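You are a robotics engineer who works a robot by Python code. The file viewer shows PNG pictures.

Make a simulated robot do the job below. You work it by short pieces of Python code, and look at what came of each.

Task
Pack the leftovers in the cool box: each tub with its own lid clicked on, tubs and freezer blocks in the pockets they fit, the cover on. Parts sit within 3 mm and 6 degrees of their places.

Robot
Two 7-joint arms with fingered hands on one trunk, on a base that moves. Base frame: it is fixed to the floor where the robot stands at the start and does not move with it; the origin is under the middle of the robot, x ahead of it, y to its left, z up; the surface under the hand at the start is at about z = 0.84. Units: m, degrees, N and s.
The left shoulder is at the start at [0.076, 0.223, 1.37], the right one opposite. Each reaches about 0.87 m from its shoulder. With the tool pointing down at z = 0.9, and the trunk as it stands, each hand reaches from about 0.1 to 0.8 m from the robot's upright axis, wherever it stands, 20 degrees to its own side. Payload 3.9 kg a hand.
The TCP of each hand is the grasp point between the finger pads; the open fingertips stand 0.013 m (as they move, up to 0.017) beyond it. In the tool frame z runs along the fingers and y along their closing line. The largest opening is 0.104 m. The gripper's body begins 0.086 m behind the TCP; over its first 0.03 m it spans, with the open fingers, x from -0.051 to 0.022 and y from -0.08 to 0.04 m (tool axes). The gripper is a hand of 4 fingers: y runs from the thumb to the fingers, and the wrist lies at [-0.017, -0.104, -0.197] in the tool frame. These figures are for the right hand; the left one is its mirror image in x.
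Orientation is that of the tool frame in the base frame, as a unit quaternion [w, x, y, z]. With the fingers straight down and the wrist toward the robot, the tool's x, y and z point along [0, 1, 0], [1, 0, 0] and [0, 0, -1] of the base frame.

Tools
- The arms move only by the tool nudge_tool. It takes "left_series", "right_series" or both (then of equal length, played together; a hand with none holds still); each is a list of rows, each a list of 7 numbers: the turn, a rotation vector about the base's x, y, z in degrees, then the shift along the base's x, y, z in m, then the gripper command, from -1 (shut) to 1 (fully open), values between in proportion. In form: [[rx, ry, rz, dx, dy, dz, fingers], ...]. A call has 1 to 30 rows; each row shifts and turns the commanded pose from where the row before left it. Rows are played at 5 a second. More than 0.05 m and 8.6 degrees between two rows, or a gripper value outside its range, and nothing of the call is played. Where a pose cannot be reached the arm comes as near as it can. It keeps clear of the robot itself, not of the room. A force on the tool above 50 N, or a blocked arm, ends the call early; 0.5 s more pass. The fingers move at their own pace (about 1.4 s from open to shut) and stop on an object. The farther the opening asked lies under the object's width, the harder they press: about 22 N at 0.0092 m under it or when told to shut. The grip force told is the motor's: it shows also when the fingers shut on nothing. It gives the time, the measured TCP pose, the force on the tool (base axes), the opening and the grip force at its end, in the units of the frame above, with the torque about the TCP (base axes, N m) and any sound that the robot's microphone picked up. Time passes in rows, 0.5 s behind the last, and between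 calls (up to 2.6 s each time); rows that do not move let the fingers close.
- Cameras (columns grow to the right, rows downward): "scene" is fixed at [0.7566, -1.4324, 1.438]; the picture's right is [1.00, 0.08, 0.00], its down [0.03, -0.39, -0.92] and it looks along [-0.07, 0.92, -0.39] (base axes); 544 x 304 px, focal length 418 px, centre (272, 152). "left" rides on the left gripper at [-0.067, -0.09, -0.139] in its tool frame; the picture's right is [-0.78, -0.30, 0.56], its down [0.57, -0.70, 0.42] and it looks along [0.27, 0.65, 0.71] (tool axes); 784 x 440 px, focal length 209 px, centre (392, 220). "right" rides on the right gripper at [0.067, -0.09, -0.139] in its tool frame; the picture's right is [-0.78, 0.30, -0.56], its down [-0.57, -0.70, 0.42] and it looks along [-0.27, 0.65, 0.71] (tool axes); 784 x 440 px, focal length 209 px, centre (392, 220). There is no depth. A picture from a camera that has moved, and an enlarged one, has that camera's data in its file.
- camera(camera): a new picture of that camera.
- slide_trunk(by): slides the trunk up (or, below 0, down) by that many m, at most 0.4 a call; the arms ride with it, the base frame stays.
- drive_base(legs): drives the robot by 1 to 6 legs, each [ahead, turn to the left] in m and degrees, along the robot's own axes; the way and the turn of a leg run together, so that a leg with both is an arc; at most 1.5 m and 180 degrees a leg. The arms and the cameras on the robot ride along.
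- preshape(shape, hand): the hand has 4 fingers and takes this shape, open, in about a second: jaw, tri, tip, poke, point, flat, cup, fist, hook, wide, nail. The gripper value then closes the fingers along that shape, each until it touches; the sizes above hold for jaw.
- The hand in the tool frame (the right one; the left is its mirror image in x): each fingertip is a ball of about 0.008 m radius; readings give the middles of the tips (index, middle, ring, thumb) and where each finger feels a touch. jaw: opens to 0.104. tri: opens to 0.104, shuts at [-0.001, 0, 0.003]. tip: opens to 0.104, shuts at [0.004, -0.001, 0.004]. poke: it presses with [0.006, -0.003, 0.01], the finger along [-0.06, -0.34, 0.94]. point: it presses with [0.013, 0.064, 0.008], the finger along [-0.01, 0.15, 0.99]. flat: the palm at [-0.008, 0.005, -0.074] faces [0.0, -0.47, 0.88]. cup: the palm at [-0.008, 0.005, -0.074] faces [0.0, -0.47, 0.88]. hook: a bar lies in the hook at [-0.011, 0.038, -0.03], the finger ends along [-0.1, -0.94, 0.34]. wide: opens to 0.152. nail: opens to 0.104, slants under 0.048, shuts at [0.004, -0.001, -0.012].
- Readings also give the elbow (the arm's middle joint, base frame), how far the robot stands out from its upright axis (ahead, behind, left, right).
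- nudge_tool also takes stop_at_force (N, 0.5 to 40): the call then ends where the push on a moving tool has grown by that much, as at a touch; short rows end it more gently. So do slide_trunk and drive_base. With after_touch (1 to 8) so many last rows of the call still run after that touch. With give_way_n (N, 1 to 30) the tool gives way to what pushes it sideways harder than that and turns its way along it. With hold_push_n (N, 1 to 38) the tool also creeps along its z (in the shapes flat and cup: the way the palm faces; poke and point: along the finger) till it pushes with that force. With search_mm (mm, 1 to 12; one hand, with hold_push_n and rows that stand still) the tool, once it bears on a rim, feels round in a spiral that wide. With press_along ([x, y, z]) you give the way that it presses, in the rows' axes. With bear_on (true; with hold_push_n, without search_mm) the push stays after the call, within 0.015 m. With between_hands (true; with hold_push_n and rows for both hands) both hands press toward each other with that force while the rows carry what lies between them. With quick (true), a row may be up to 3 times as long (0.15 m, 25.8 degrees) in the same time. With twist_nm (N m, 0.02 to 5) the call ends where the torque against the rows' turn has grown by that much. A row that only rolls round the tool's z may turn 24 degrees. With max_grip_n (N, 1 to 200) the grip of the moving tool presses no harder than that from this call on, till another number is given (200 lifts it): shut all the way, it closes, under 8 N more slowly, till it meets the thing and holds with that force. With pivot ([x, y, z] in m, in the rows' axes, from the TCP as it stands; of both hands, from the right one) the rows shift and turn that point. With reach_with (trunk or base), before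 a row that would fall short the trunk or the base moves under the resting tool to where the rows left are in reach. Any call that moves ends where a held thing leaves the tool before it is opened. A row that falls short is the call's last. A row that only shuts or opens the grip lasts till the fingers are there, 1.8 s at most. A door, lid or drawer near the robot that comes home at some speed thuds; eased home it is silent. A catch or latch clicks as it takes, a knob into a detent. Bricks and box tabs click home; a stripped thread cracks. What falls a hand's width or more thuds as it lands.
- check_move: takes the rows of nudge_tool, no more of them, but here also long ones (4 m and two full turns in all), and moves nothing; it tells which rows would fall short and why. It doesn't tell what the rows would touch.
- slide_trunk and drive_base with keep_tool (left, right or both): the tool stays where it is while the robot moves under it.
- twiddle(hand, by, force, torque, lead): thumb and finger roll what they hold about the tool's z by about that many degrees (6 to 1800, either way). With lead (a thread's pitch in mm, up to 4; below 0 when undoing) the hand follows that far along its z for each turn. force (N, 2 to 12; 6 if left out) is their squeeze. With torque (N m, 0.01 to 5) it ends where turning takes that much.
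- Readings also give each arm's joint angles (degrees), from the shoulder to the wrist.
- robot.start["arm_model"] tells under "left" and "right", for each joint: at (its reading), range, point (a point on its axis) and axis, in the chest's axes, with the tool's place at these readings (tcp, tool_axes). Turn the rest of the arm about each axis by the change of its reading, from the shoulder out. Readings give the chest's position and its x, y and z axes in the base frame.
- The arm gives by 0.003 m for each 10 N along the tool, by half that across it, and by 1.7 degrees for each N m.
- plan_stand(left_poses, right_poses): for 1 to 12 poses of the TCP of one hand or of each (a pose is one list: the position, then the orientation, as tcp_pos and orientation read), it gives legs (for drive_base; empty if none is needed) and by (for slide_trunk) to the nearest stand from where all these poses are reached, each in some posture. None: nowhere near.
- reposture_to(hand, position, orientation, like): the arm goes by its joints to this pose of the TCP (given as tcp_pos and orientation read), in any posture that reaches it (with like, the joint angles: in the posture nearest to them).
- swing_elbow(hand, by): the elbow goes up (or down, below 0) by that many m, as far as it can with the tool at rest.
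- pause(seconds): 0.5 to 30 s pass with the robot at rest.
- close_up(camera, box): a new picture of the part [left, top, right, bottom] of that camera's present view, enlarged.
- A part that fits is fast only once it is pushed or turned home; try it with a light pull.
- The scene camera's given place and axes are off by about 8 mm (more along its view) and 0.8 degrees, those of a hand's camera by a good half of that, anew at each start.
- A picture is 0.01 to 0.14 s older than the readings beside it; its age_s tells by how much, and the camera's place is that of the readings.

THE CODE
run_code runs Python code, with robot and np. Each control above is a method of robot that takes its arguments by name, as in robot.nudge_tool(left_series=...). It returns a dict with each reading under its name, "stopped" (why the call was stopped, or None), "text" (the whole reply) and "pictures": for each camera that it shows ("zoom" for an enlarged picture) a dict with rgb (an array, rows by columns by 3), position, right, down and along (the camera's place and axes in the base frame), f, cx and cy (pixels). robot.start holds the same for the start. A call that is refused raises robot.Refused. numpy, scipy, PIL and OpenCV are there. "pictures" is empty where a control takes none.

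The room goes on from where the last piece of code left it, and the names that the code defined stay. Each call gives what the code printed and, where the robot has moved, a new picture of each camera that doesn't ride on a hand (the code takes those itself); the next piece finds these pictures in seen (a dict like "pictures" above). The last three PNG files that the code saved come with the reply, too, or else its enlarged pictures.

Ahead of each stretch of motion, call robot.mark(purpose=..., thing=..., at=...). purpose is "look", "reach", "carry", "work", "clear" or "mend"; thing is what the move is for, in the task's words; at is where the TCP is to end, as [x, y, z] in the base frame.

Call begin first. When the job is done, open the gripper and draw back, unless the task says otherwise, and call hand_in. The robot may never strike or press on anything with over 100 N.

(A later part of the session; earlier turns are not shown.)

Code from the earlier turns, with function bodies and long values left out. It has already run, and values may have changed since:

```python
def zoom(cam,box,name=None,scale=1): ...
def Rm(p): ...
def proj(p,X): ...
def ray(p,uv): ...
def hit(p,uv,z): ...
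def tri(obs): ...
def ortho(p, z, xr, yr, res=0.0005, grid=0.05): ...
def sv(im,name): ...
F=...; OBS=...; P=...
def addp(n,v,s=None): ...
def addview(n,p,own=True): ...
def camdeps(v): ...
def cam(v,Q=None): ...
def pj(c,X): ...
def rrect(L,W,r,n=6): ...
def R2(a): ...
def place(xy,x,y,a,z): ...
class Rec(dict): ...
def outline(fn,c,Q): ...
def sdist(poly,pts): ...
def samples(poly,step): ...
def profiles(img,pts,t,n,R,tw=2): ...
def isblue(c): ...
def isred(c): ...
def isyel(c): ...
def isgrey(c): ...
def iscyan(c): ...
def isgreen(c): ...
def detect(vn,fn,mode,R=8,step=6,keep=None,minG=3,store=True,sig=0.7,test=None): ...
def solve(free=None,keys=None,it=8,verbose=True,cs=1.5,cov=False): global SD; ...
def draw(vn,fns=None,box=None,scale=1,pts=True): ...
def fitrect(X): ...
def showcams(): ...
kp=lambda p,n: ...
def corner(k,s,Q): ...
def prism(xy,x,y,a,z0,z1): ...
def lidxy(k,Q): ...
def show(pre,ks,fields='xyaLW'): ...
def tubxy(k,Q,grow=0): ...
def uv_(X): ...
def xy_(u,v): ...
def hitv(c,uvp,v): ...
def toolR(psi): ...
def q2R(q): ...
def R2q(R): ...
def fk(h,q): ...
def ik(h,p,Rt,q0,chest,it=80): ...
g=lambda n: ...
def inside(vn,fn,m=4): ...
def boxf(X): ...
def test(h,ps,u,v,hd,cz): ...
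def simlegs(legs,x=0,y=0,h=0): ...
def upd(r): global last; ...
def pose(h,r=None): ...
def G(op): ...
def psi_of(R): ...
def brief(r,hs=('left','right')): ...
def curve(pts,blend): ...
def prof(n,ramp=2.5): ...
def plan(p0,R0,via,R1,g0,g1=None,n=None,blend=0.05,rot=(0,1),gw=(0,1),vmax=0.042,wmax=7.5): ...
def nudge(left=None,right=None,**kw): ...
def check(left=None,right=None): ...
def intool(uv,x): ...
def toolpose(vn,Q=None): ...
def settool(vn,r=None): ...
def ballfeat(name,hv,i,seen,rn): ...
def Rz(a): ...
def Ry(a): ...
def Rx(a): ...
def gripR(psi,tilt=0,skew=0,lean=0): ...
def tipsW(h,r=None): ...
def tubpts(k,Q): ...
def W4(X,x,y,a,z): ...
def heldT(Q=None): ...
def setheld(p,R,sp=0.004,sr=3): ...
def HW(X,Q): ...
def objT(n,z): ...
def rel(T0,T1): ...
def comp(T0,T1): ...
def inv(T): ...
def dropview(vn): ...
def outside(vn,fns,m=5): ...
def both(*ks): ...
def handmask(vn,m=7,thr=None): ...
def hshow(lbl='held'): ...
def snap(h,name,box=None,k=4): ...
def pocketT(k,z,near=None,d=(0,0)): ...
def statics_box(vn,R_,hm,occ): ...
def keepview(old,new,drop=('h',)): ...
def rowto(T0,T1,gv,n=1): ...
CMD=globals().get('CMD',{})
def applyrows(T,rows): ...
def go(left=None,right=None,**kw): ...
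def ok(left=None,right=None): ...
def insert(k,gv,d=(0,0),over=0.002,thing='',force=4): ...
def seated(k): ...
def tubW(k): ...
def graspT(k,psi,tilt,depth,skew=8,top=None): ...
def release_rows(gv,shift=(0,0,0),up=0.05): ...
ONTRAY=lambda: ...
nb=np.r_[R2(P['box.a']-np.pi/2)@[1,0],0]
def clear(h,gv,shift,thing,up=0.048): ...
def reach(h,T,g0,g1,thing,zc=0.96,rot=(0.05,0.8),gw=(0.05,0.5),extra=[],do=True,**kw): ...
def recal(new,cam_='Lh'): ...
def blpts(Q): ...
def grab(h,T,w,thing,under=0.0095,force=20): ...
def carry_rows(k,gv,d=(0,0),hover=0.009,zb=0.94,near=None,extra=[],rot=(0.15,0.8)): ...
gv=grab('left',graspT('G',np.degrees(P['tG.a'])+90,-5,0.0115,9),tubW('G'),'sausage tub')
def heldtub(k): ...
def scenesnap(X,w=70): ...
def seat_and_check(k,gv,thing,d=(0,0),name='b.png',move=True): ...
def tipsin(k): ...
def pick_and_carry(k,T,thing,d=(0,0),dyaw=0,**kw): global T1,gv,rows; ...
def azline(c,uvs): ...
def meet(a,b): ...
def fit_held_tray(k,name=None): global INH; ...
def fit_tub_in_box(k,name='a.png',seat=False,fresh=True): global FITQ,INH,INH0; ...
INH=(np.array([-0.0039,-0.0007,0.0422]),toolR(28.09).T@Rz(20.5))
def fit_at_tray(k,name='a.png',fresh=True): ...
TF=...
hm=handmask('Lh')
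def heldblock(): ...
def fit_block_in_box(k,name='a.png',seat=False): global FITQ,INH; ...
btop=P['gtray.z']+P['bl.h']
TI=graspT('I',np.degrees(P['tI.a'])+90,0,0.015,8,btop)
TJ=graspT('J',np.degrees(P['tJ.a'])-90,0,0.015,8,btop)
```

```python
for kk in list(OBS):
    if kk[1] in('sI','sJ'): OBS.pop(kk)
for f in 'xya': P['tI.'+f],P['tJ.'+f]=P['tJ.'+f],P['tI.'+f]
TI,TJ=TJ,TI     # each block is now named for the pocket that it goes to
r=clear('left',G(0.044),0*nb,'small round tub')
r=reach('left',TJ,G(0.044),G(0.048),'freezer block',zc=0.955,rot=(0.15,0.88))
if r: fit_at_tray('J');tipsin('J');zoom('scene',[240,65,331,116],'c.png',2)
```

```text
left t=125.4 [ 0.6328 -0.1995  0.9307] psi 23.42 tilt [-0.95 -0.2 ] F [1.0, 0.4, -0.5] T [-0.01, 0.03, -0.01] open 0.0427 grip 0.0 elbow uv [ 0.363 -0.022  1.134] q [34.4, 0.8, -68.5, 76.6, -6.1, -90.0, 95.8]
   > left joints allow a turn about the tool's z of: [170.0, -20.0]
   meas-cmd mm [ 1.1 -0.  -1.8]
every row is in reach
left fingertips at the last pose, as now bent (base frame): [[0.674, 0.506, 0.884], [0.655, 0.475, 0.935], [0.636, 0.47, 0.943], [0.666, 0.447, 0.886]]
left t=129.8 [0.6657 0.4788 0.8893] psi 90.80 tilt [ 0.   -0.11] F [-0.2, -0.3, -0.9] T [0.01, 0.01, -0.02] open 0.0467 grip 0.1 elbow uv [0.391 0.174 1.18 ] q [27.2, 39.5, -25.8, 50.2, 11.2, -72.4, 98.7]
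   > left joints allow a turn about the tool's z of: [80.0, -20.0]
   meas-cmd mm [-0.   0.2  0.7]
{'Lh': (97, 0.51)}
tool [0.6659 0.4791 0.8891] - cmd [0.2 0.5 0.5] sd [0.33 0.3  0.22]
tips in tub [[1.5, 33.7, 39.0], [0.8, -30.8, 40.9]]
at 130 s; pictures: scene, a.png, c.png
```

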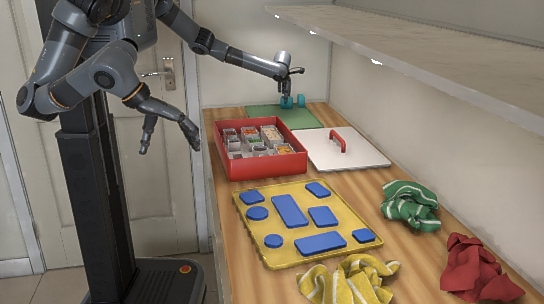

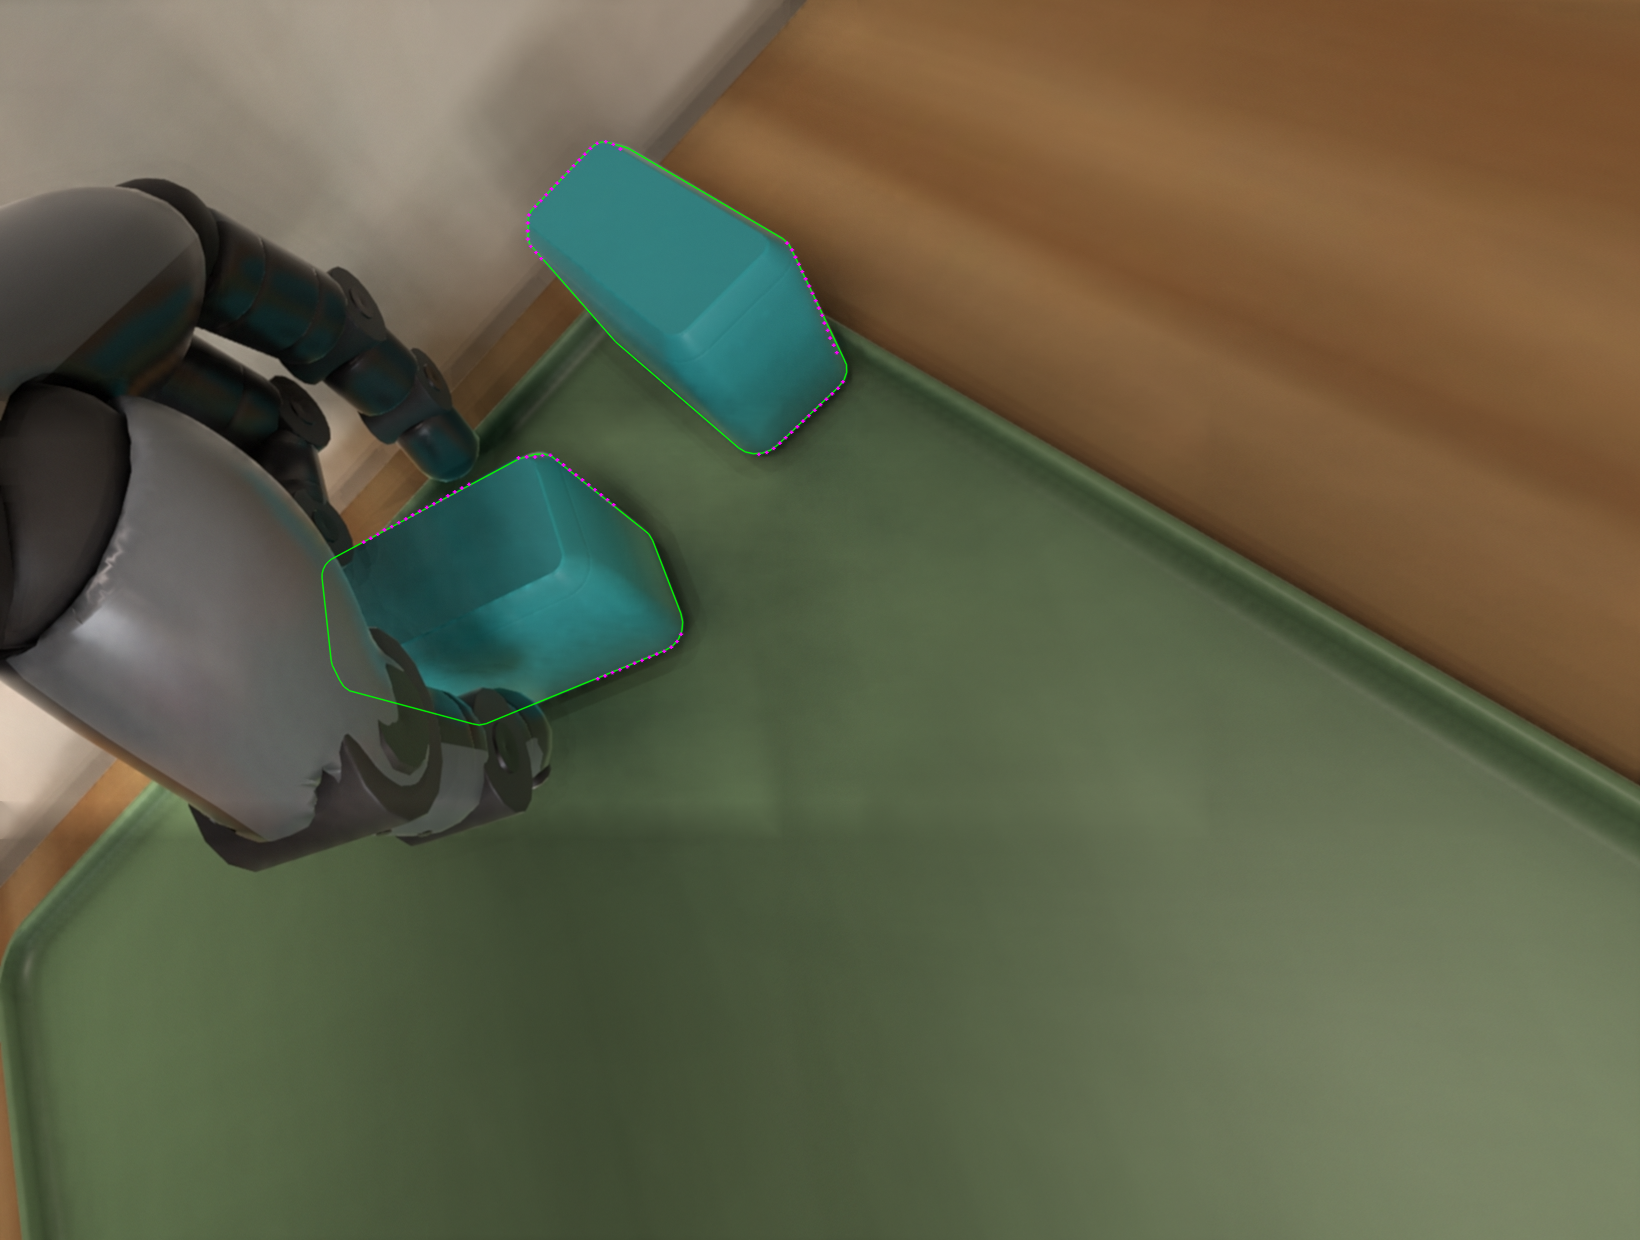

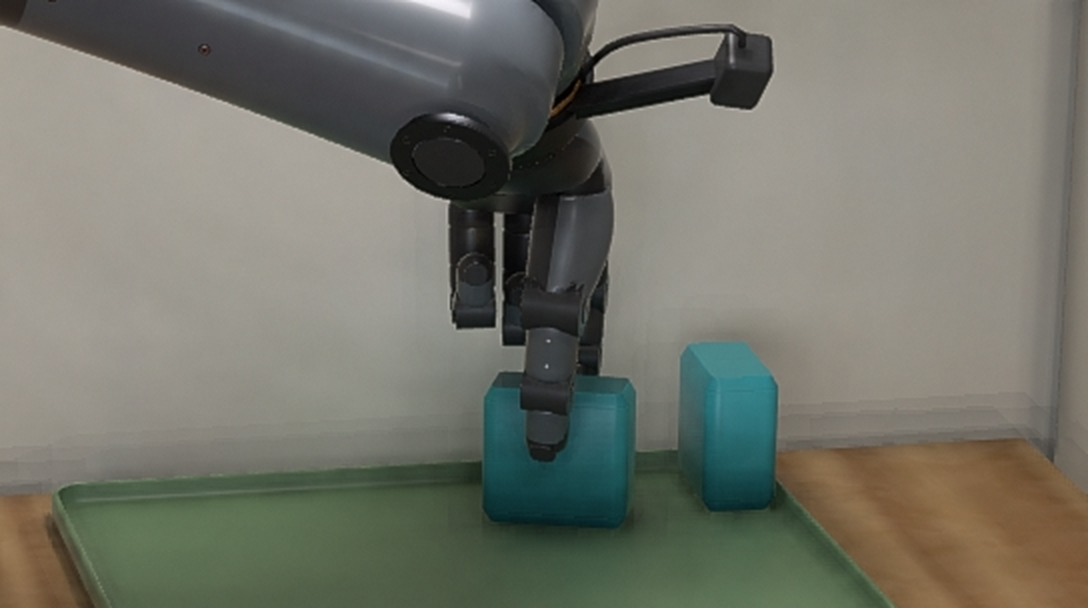

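```python
gv=grab('left',TJ,0.0302,'freezer block');fit_held_tray('J','b.png')
rows,T1=carry_rows('J',gv,near=P['h.a']-np.radians(64),hover=0.012);print(len(rows),T1[0],psi_of(T1[1]))
if abs(P['h.r1'])<0.04 and abs(P['h.r2'])<0.04 and ok(rows):
    robot.mark(purpose='carry',thing='freezer block',at=T1[0].tolist());go(rows);fit_block_in_box('J')
```

```text
correction mm [-0.2 -0.5 -0.5]
left t=131.7 [0.6654 0.4777 0.8878] psi 90.92 tilt [-0.11 -0.  ] F [-0.2, 0.1, 1.5] T [0.01, 0.02, 0.0] open 0.0236 grip 11.8 elbow uv [0.391 0.174 1.182] q [27.1, 39.3, -25.9, 50.2, 11.1, -72.3, 98.9]
   > left_mean force: [-0.25, 0.31, -0.03]
   > left_touch: [[-0.0067, 0.0128, 0.0039], -, -, [0.0004, -0.016, 0.0027]]
   > right_mean force: [0.16, 0.22, 0.38]
   > left joints allow a turn about the tool's z of: [80.0, -20.0]
   meas-cmd mm [-0.1 -0.4 -0.4]
{'Lh': (129, 0.6)}
held [668.7 476.7 845.6] yaw -12.81 roll -0.92 pitch 0.15 sd [0.28 0.29 0.46 0.39 0.31 0.35]
in hand [-0.0025 -0.0018  0.0425]
26 [ 0.561  -0.2212  0.9157] 32.64795181317449
every row is in reach
left fingertips at the last pose, as now bent (base frame): [[0.581, -0.218, 0.912], [0.552, -0.214, 0.968], [0.538, -0.2, 0.976], [0.542, -0.231, 0.913]]
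left t=137.4 [ 0.5619 -0.2232  0.9146] psi 32.36 tilt [-0.73 -0.38] F [0.7, 0.5, -0.9] T [-0.02, 0.0, 0.04] open 0.026 grip 13.6 elbow uv [ 0.35  -0.037  1.131] q [34.3, -1.4, -78.8, 78.7, -2.2, -100.0, 112.8]
   > left_touch: [[-0.007, 0.0125, 0.0042], -, -, [-0.0007, -0.0161, 0.0027]]
   > left joints allow a turn about the tool's z of: [120.0, -10.0]
   meas-cmd mm [ 0.9 -2.  -1.1]
{'Lh': (151, 0.39), 'Sh': (18, 0.37)}
held [ 564.2 -224.9  869.2] yaw -68.36 roll 0.05 pitch -0.35 sd [0.69 0.89 1.27 0.6  1.25 0.96]
in hand [-0.0033  0.0003  0.0452] tool [ 0.5616 -0.2223  0.9143] off pocket (depth,side) mm [ 2.3 -1.6] above insert 8.0
at 137 s; pictures: scene, b.png, a.png
```

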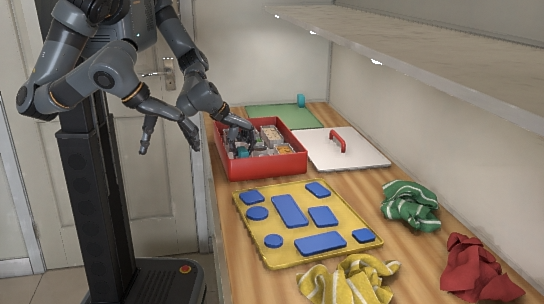

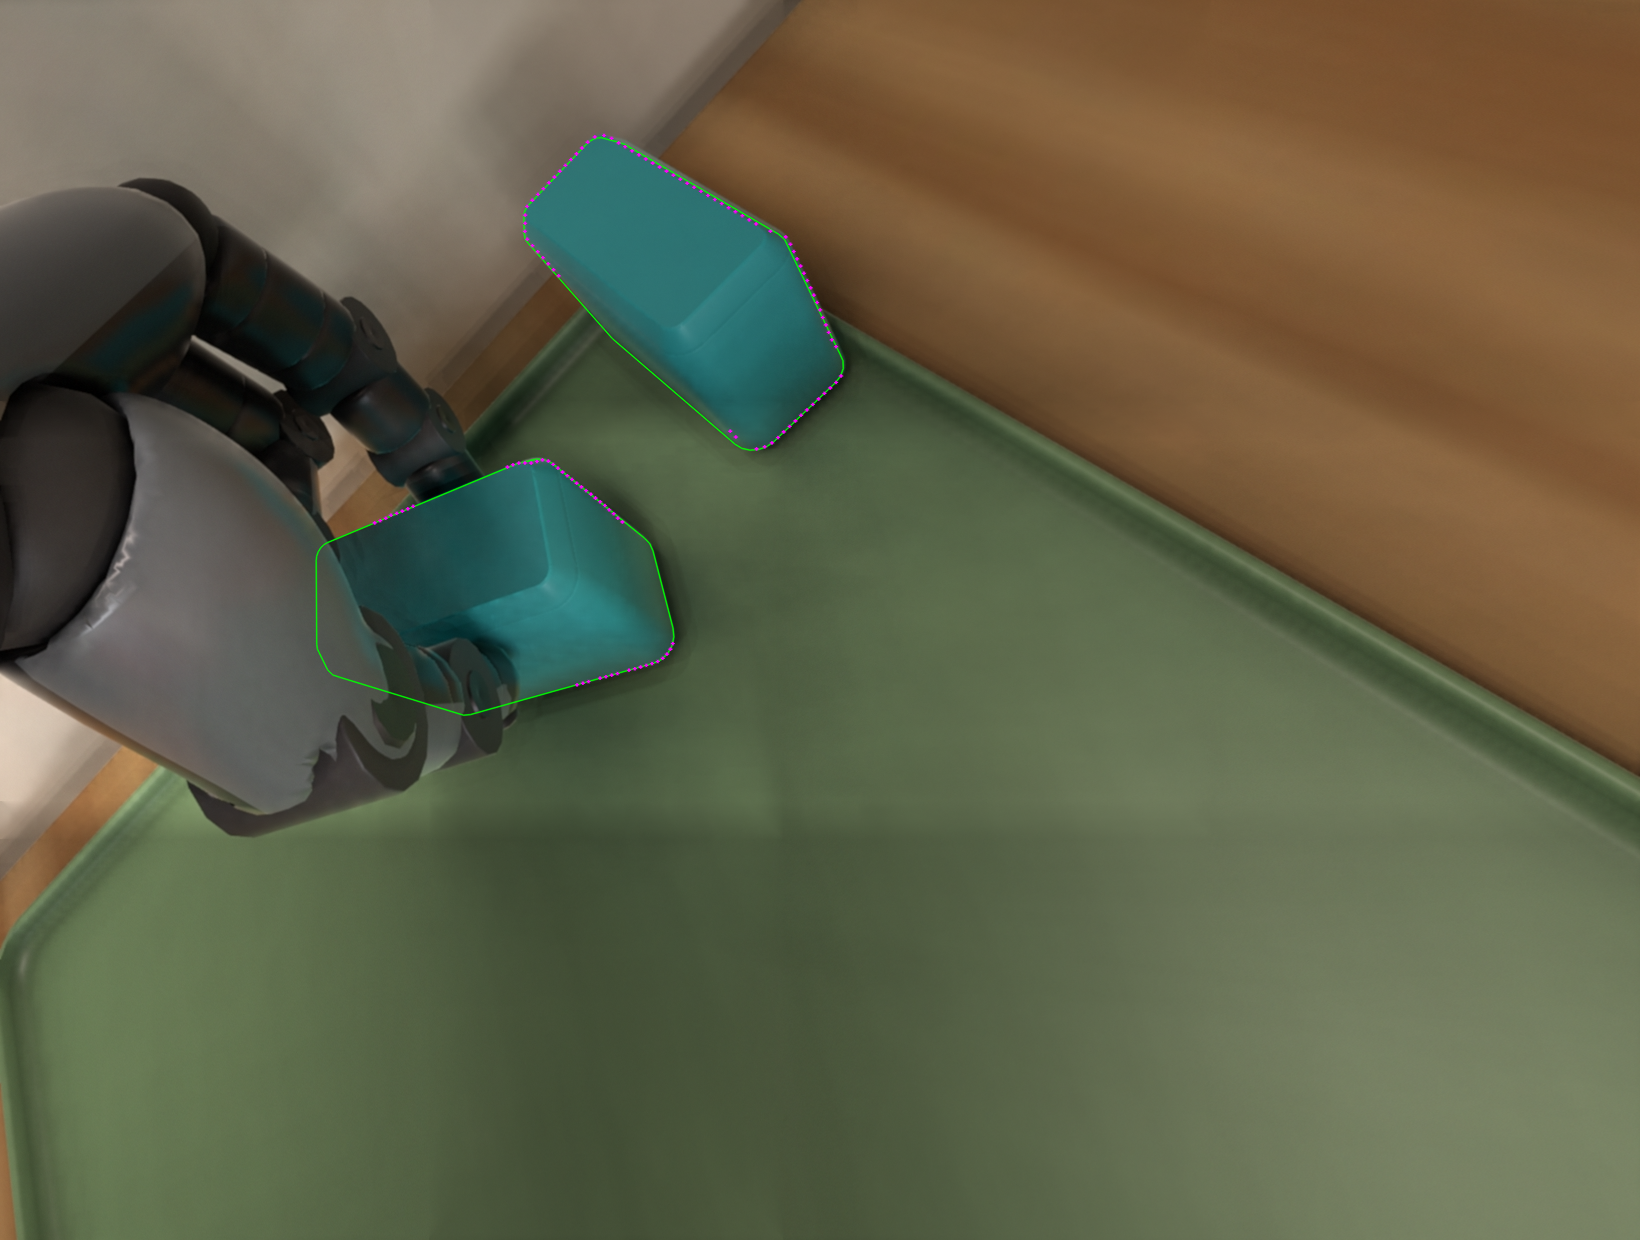

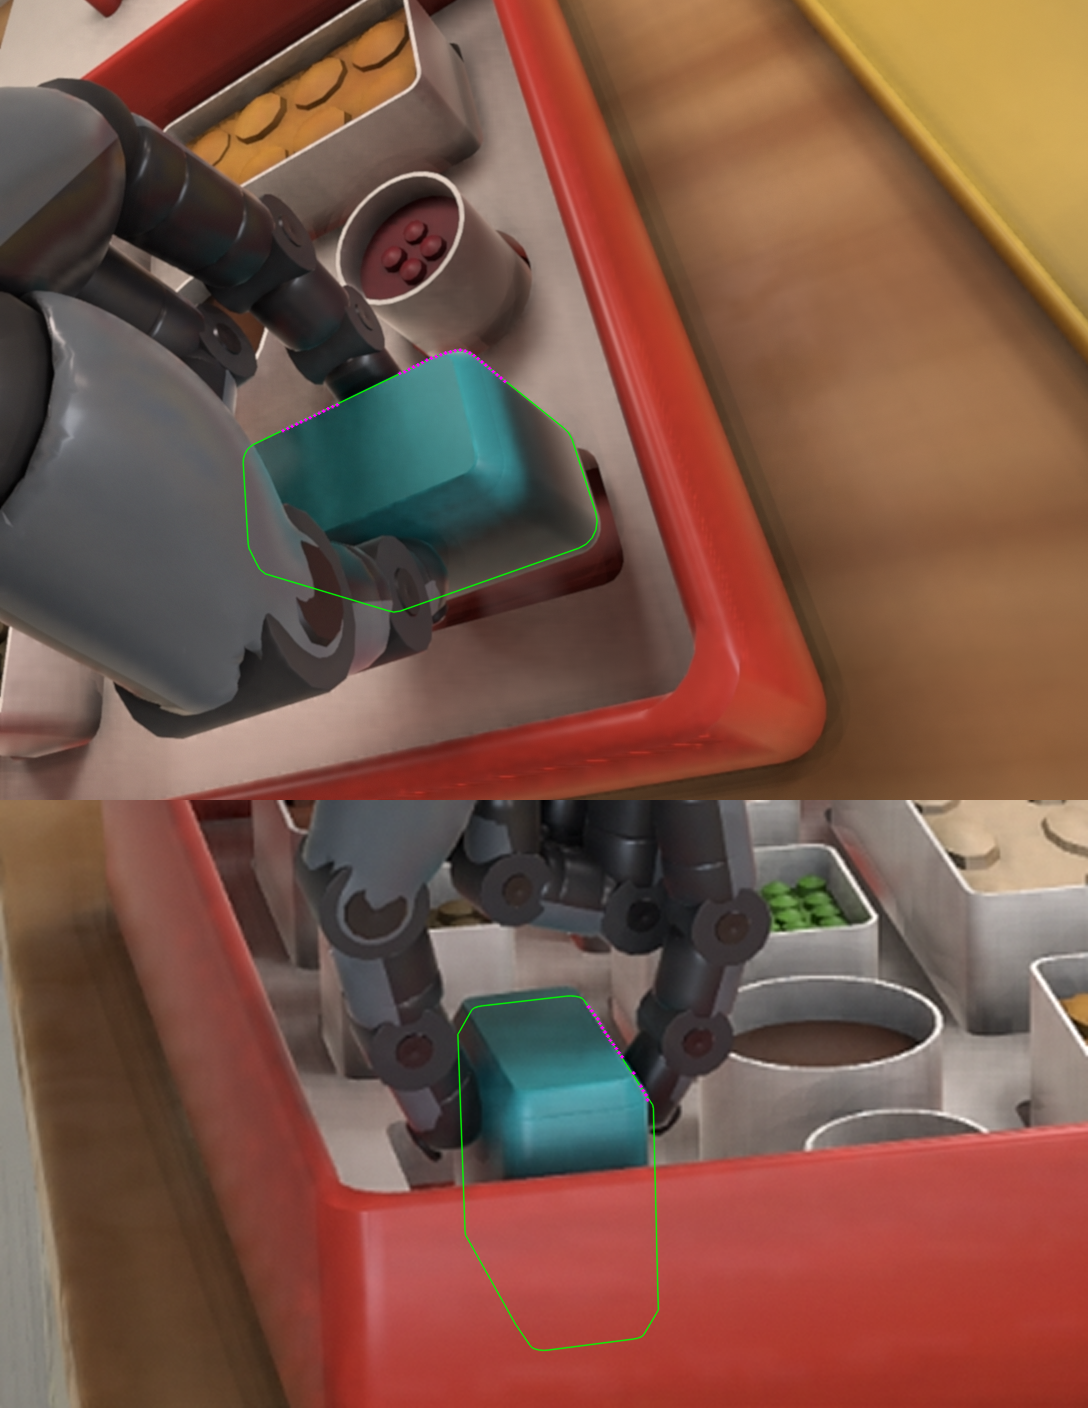

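```python
P['bl.L'],P['bl.W']=0.0582,0.0302
def fit_block_in_box(k,name='a.png',seat=False,fresh=True):
    global INH,FITQ
    if fresh: snap('left','Lh',[300,120,690,410])
    else: dropview('Lh')
    setheld(*comp(toolpose('Lh'),INH));hm=handmask('Lh')
    for R_ in(14,4):
        statics_box('Lh',R_,hm,['hs']); solve(free=lambda k:k.startswith('Lh'),cs=R_/2.5,verbose=False)
    setheld(*comp(toolpose('Lh'),INH),*((0.001,0.7) if seat else (0.002,2)))
    if fresh: scenesnap(heldT()[0]+[0,0,0.04])
    noth=lambda p,n:(p[:,0]>445)|((p[:,1]<600)&(p[:,0]>285))
    for R_ in ((9,5,3) if not seat else (4,3)):
        detect('Lh','hs','any',R=R_,step=5,keep=noth if not seat else both(noth,lambda p,n:p[:,1]+p[:,0]<1080),sig=1.0,minG=2.5)
        detect('Lh','hr','any',R=min(R_,5),step=5,keep=noth,sig=1.3,minG=1.2)
        detect('Sh','hs','any',R=min(R_,8),step=5,sig=1.5,minG=4,keep=inside('Sh','rimi',8) if False else (lambda p,n:sdist(outline('wallR',cam('Sh'),P),p)>6))
        solve(free=lambda k:k.startswith(('Lh','h.')),cs=R_/3,verbose=R_==3)
    hshow();INH=rel(toolpose('Lh'),heldT()); e=(heldT()[0][:2]-g('p'+k))@R2(P['box.a']-np.pi/2)
    print('in hand',INH[0],'tool',toolpose('Lh')[0],'off pocket (depth,side) mm',(e*1000).round(1),'above insert %.1f'%((P['h.z']-P['ins.z'])*1000))
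    a=draw('Lh',['hs','hr'],box=[0,100,1090,900]); sv(np.vstack([a[:,:1088],draw('Sh',['hs'])]),name); dropview('Sh')
F['wallR']=lambda Q:prism(np.array([[-Q['box.L']/2,-Q['box.W']/2-0.006],[-Q['box.L']/2,Q['box.W']/2+0.006]]),Q['box.x'],Q['box.y'],Q['box.a'],0.83,Q['box.zt']+0.001)
INH=(np.array([-0.0033,-0.0015,0.0432]),INH[1])
fit_block_in_box('J',fresh=False)
```

```text
{'Lh': (309, 0.47), 'Sh': (73, 0.81)}
held [ 562.8 -226.3  871.5] yaw -68.29 roll -0.08 pitch -0.71 sd [0.15 0.17 0.14 0.2  0.2  0.16]
in hand [-0.0038 -0.0015  0.0431] tool [ 0.5615 -0.2224  0.9146] off pocket (depth,side) mm [ 0.5 -2.5] above insert 10.3
at 137 s; pictures: a.png
```

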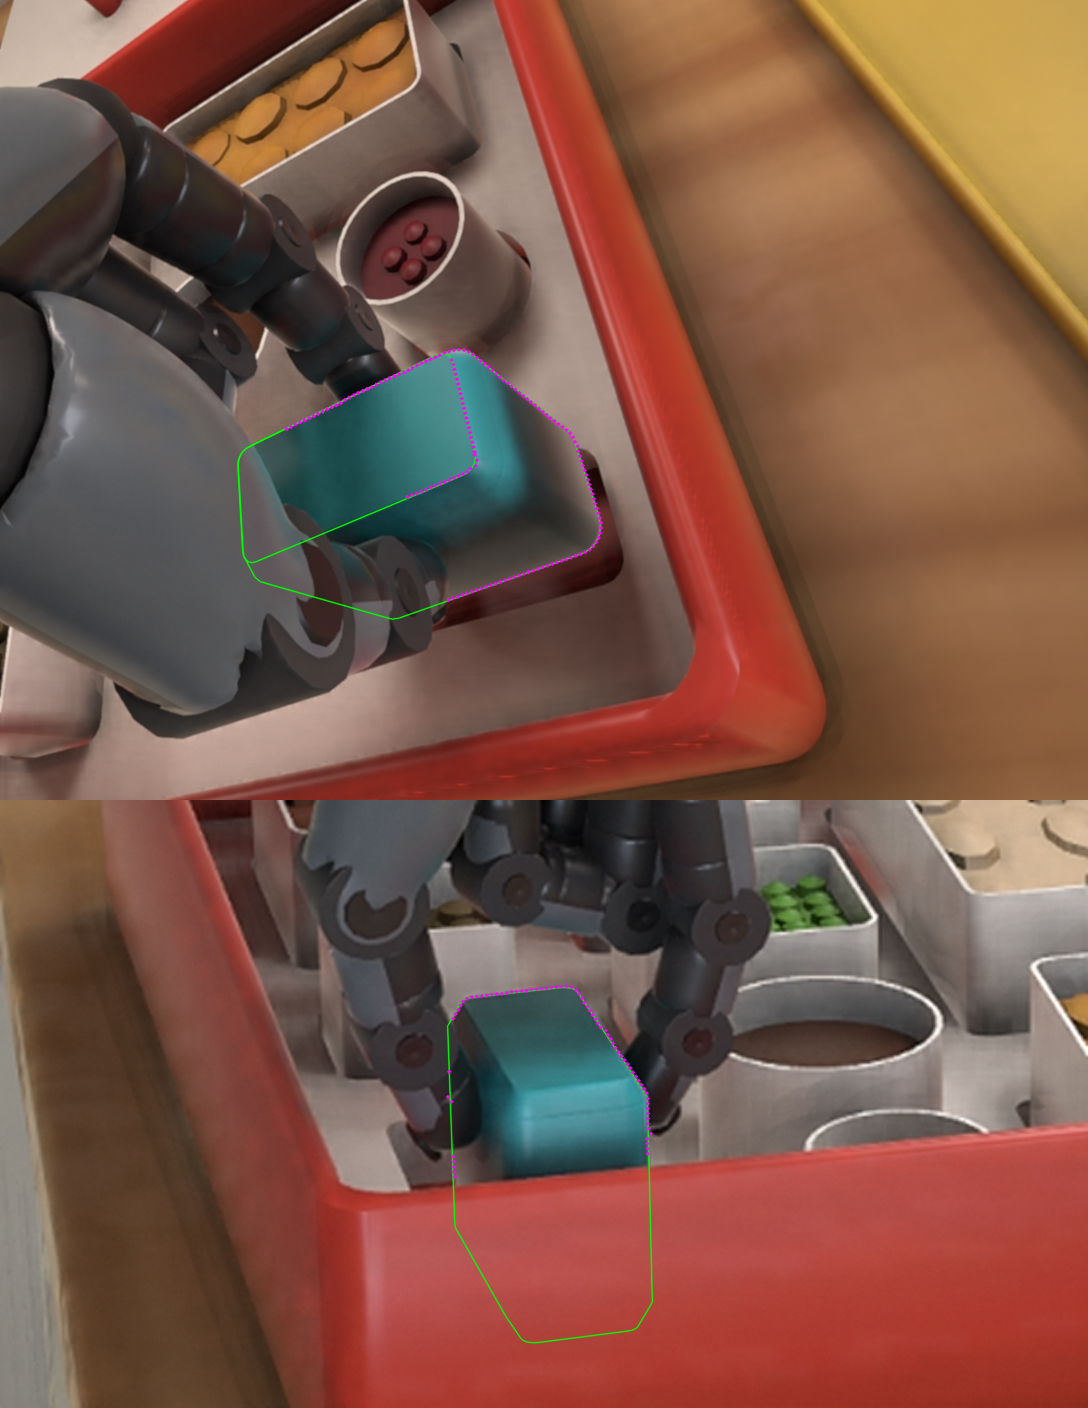

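```python
if seat_and_check('J',gv,'freezer block'):
    r=clear('left',G(0.036),0*nb,'freezer block')
    T0=CMD['left'];hv=np.r_[TI[0][:2],0.965]
    rows=plan(*T0,[T0[0]+[0.005,0.025,0.03],hv],TI[1],G(0.036),G(0.05),blend=0.04,rot=(0.1,0.9),gw=(0.1,0.4))
    if ok(rows):
        robot.mark(purpose='reach',thing='second freezer block',at=TI[0].tolist());r=go(rows)
        fit_at_tray('I');tipsin('I');zoom('scene',[200,10,360,100],'c.png',2)
```

```text
left t=139.1 [ 0.5599 -0.2208  0.8895] psi 29.74 tilt [-1.21  0.43] F [-0.4, 0.6, -0.9] T [0.0, -0.01, 0.0] open 0.026 grip 13.0 elbow uv [ 0.35  -0.031  1.13 ] q [34.4, -1.0, -81.7, 75.6, -1.8, -96.0, 113.1]
   > left_touch: [[-0.0074, 0.0132, 0.0037], -, -, [-0.001, -0.016, 0.0027]]
   > left joints allow a turn about the tool's z of: [130.0, -10.0]
   meas-cmd mm [-0.2 -1.4  1.6]
{'Lh': (251, 0.39), 'Sh': (47, 0.95)}
held [ 560.3 -223.2  845.2] yaw -70.94 roll -0.01 pitch 0.31 sd [0.28 0.35 0.16 0.25 0.36 0.22]
in hand [-0.0036 -0.0016  0.0433] tool [ 0.5595 -0.2201  0.8886] off pocket (depth,side) mm [-0.8  1.3] above insert -16.0
SEATED -0.5
left t=141.4 [ 0.5608 -0.2217  0.935 ] psi 29.74 tilt [-1.15  0.53] F [0.0, 0.3, -0.7] T [0.01, -0.02, 0.03] open 0.0361 grip 0.1 elbow uv [ 0.357 -0.027  1.136] q [35.2, 0.1, -78.2, 83.1, -2.0, -102.4, 109.4]
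   > left joints allow a turn about the tool's z of: [120.0, -20.0]
   meas-cmd mm [ 0.7 -2.3 -0.9]
every row is in reach
left fingertips at the last pose, as now bent (base frame): [[0.762, 0.52, 0.961], [0.728, 0.529, 1.011], [0.718, 0.545, 1.019], [0.711, 0.511, 0.962]]
left t=146.0 [0.7357 0.5198 0.9644] psi 21.19 tilt [0. 0.] F [0.5, 1.3, 0.1] T [-0.01, 0.01, 0.05] open 0.0493 grip 0.0 elbow uv [0.419 0.234 1.278] q [41.3, 62.0, -54.7, 47.8, 76.0, -32.4, 14.7]
   > left joints allow a turn about the tool's z of: [0.0, 0.0]
   meas-cmd mm [ 0.3 -0.9 -0.6]
{'Lh': (45, 0.43)}
tool [0.736  0.5197 0.9654] - cmd [ 0.6 -1.   0.4] sd [0.44 0.43 0.62]
tips in tub [[-2.8, -35.1, 116.2], [-1.3, 31.5, 118.0]]
at 146 s; pictures: scene, b.png, a.png, c.png
```

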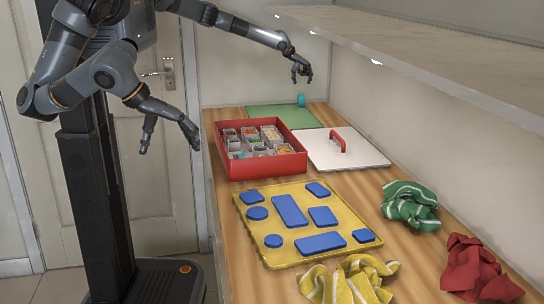

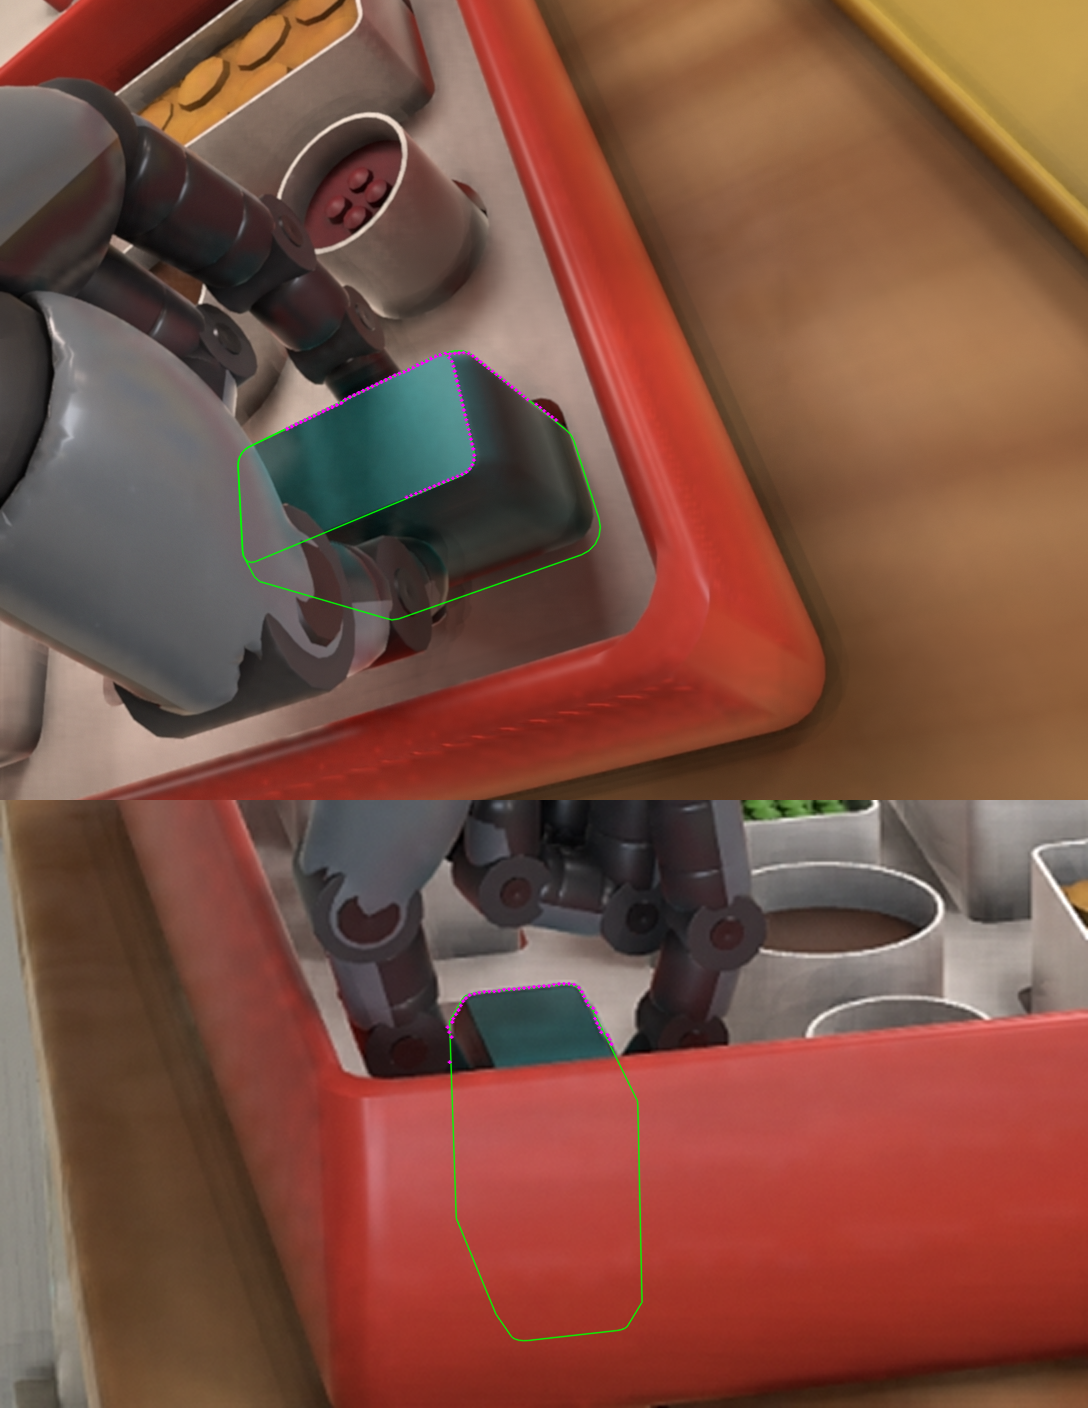

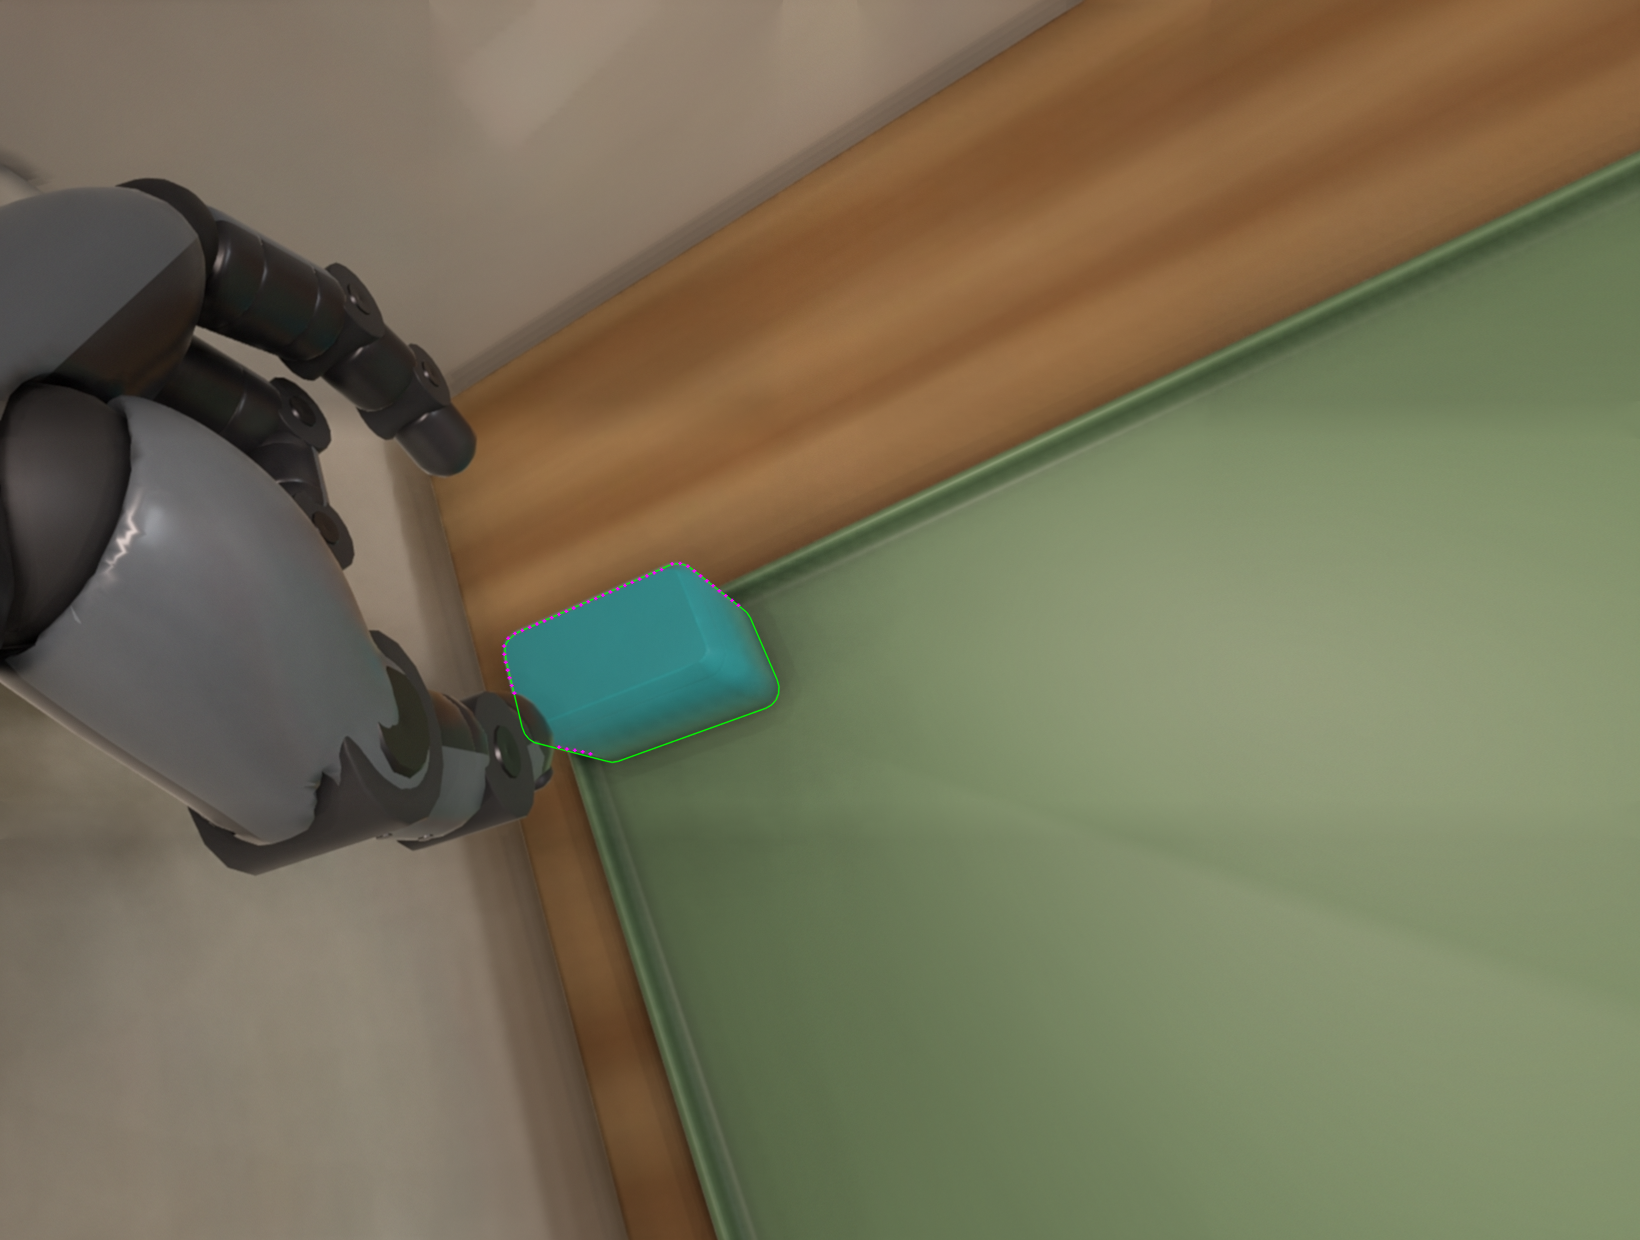

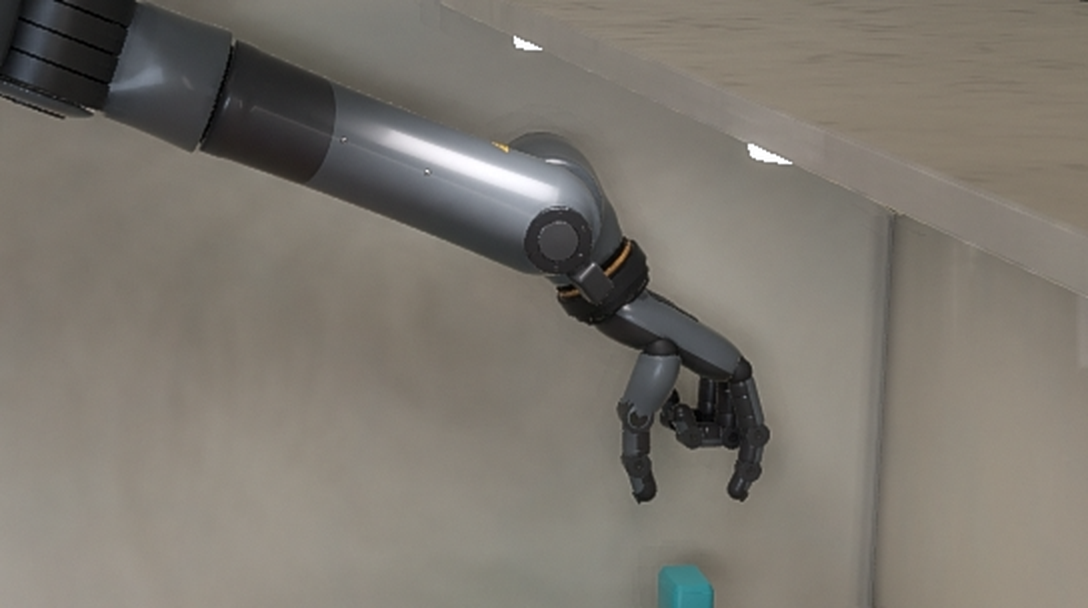

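```python
robot.mark(purpose='reach',thing='second freezer block',at=TI[0].tolist())
r=upd(robot.slide_trunk(by=-0.074));brief(r);print(r['chest position'])
for h in('left','right'): CMD[h]=(CMD[h][0]+[0,0,-0.074],CMD[h][1]);print((pose(h)[0]-CMD[h][0])*1000)
fit_at_tray('I');tipsin('I')
```

```text
left t=147.4 [0.7367 0.5207 0.8904] psi 21.19 tilt [0.06 0.09] F [0.3, 0.4, 0.3] T [0.02, 0.0, 0.02] open 0.0493 grip 0.1 elbow uv [0.42  0.232 1.205] q [41.3, 61.9, -54.7, 47.6, 75.9, -32.2, 14.7]
right t=147.4 [ 0.4311 -0.5208  0.9757] psi 27.90 tilt [0.06 0.1 ] F [0.6, -0.1, -0.8] T [-0.01, 0.01, -0.02] open 0.1038 grip 0.0 elbow uv [-0.054 -0.419  1.053] q [-32.5, 13.2, 37.7, 141.7, 60.4, -91.1, -38.2]
[0.122, -0.1193, 1.2945]
[ 1.3015  0.0391 -0.6   ]
[ 1.2  0.6 -0.9]
{'Lh': (44, 0.08)}
tool [0.7355 0.5202 0.8916] - cmd [ 0.1 -0.4  0.6] sd [0.34 0.32 0.67]
tips in tub [[-2.2, -34.7, 42.4], [-0.7, 31.9, 44.3]]
at 147 s; pictures: scene, a.png
```

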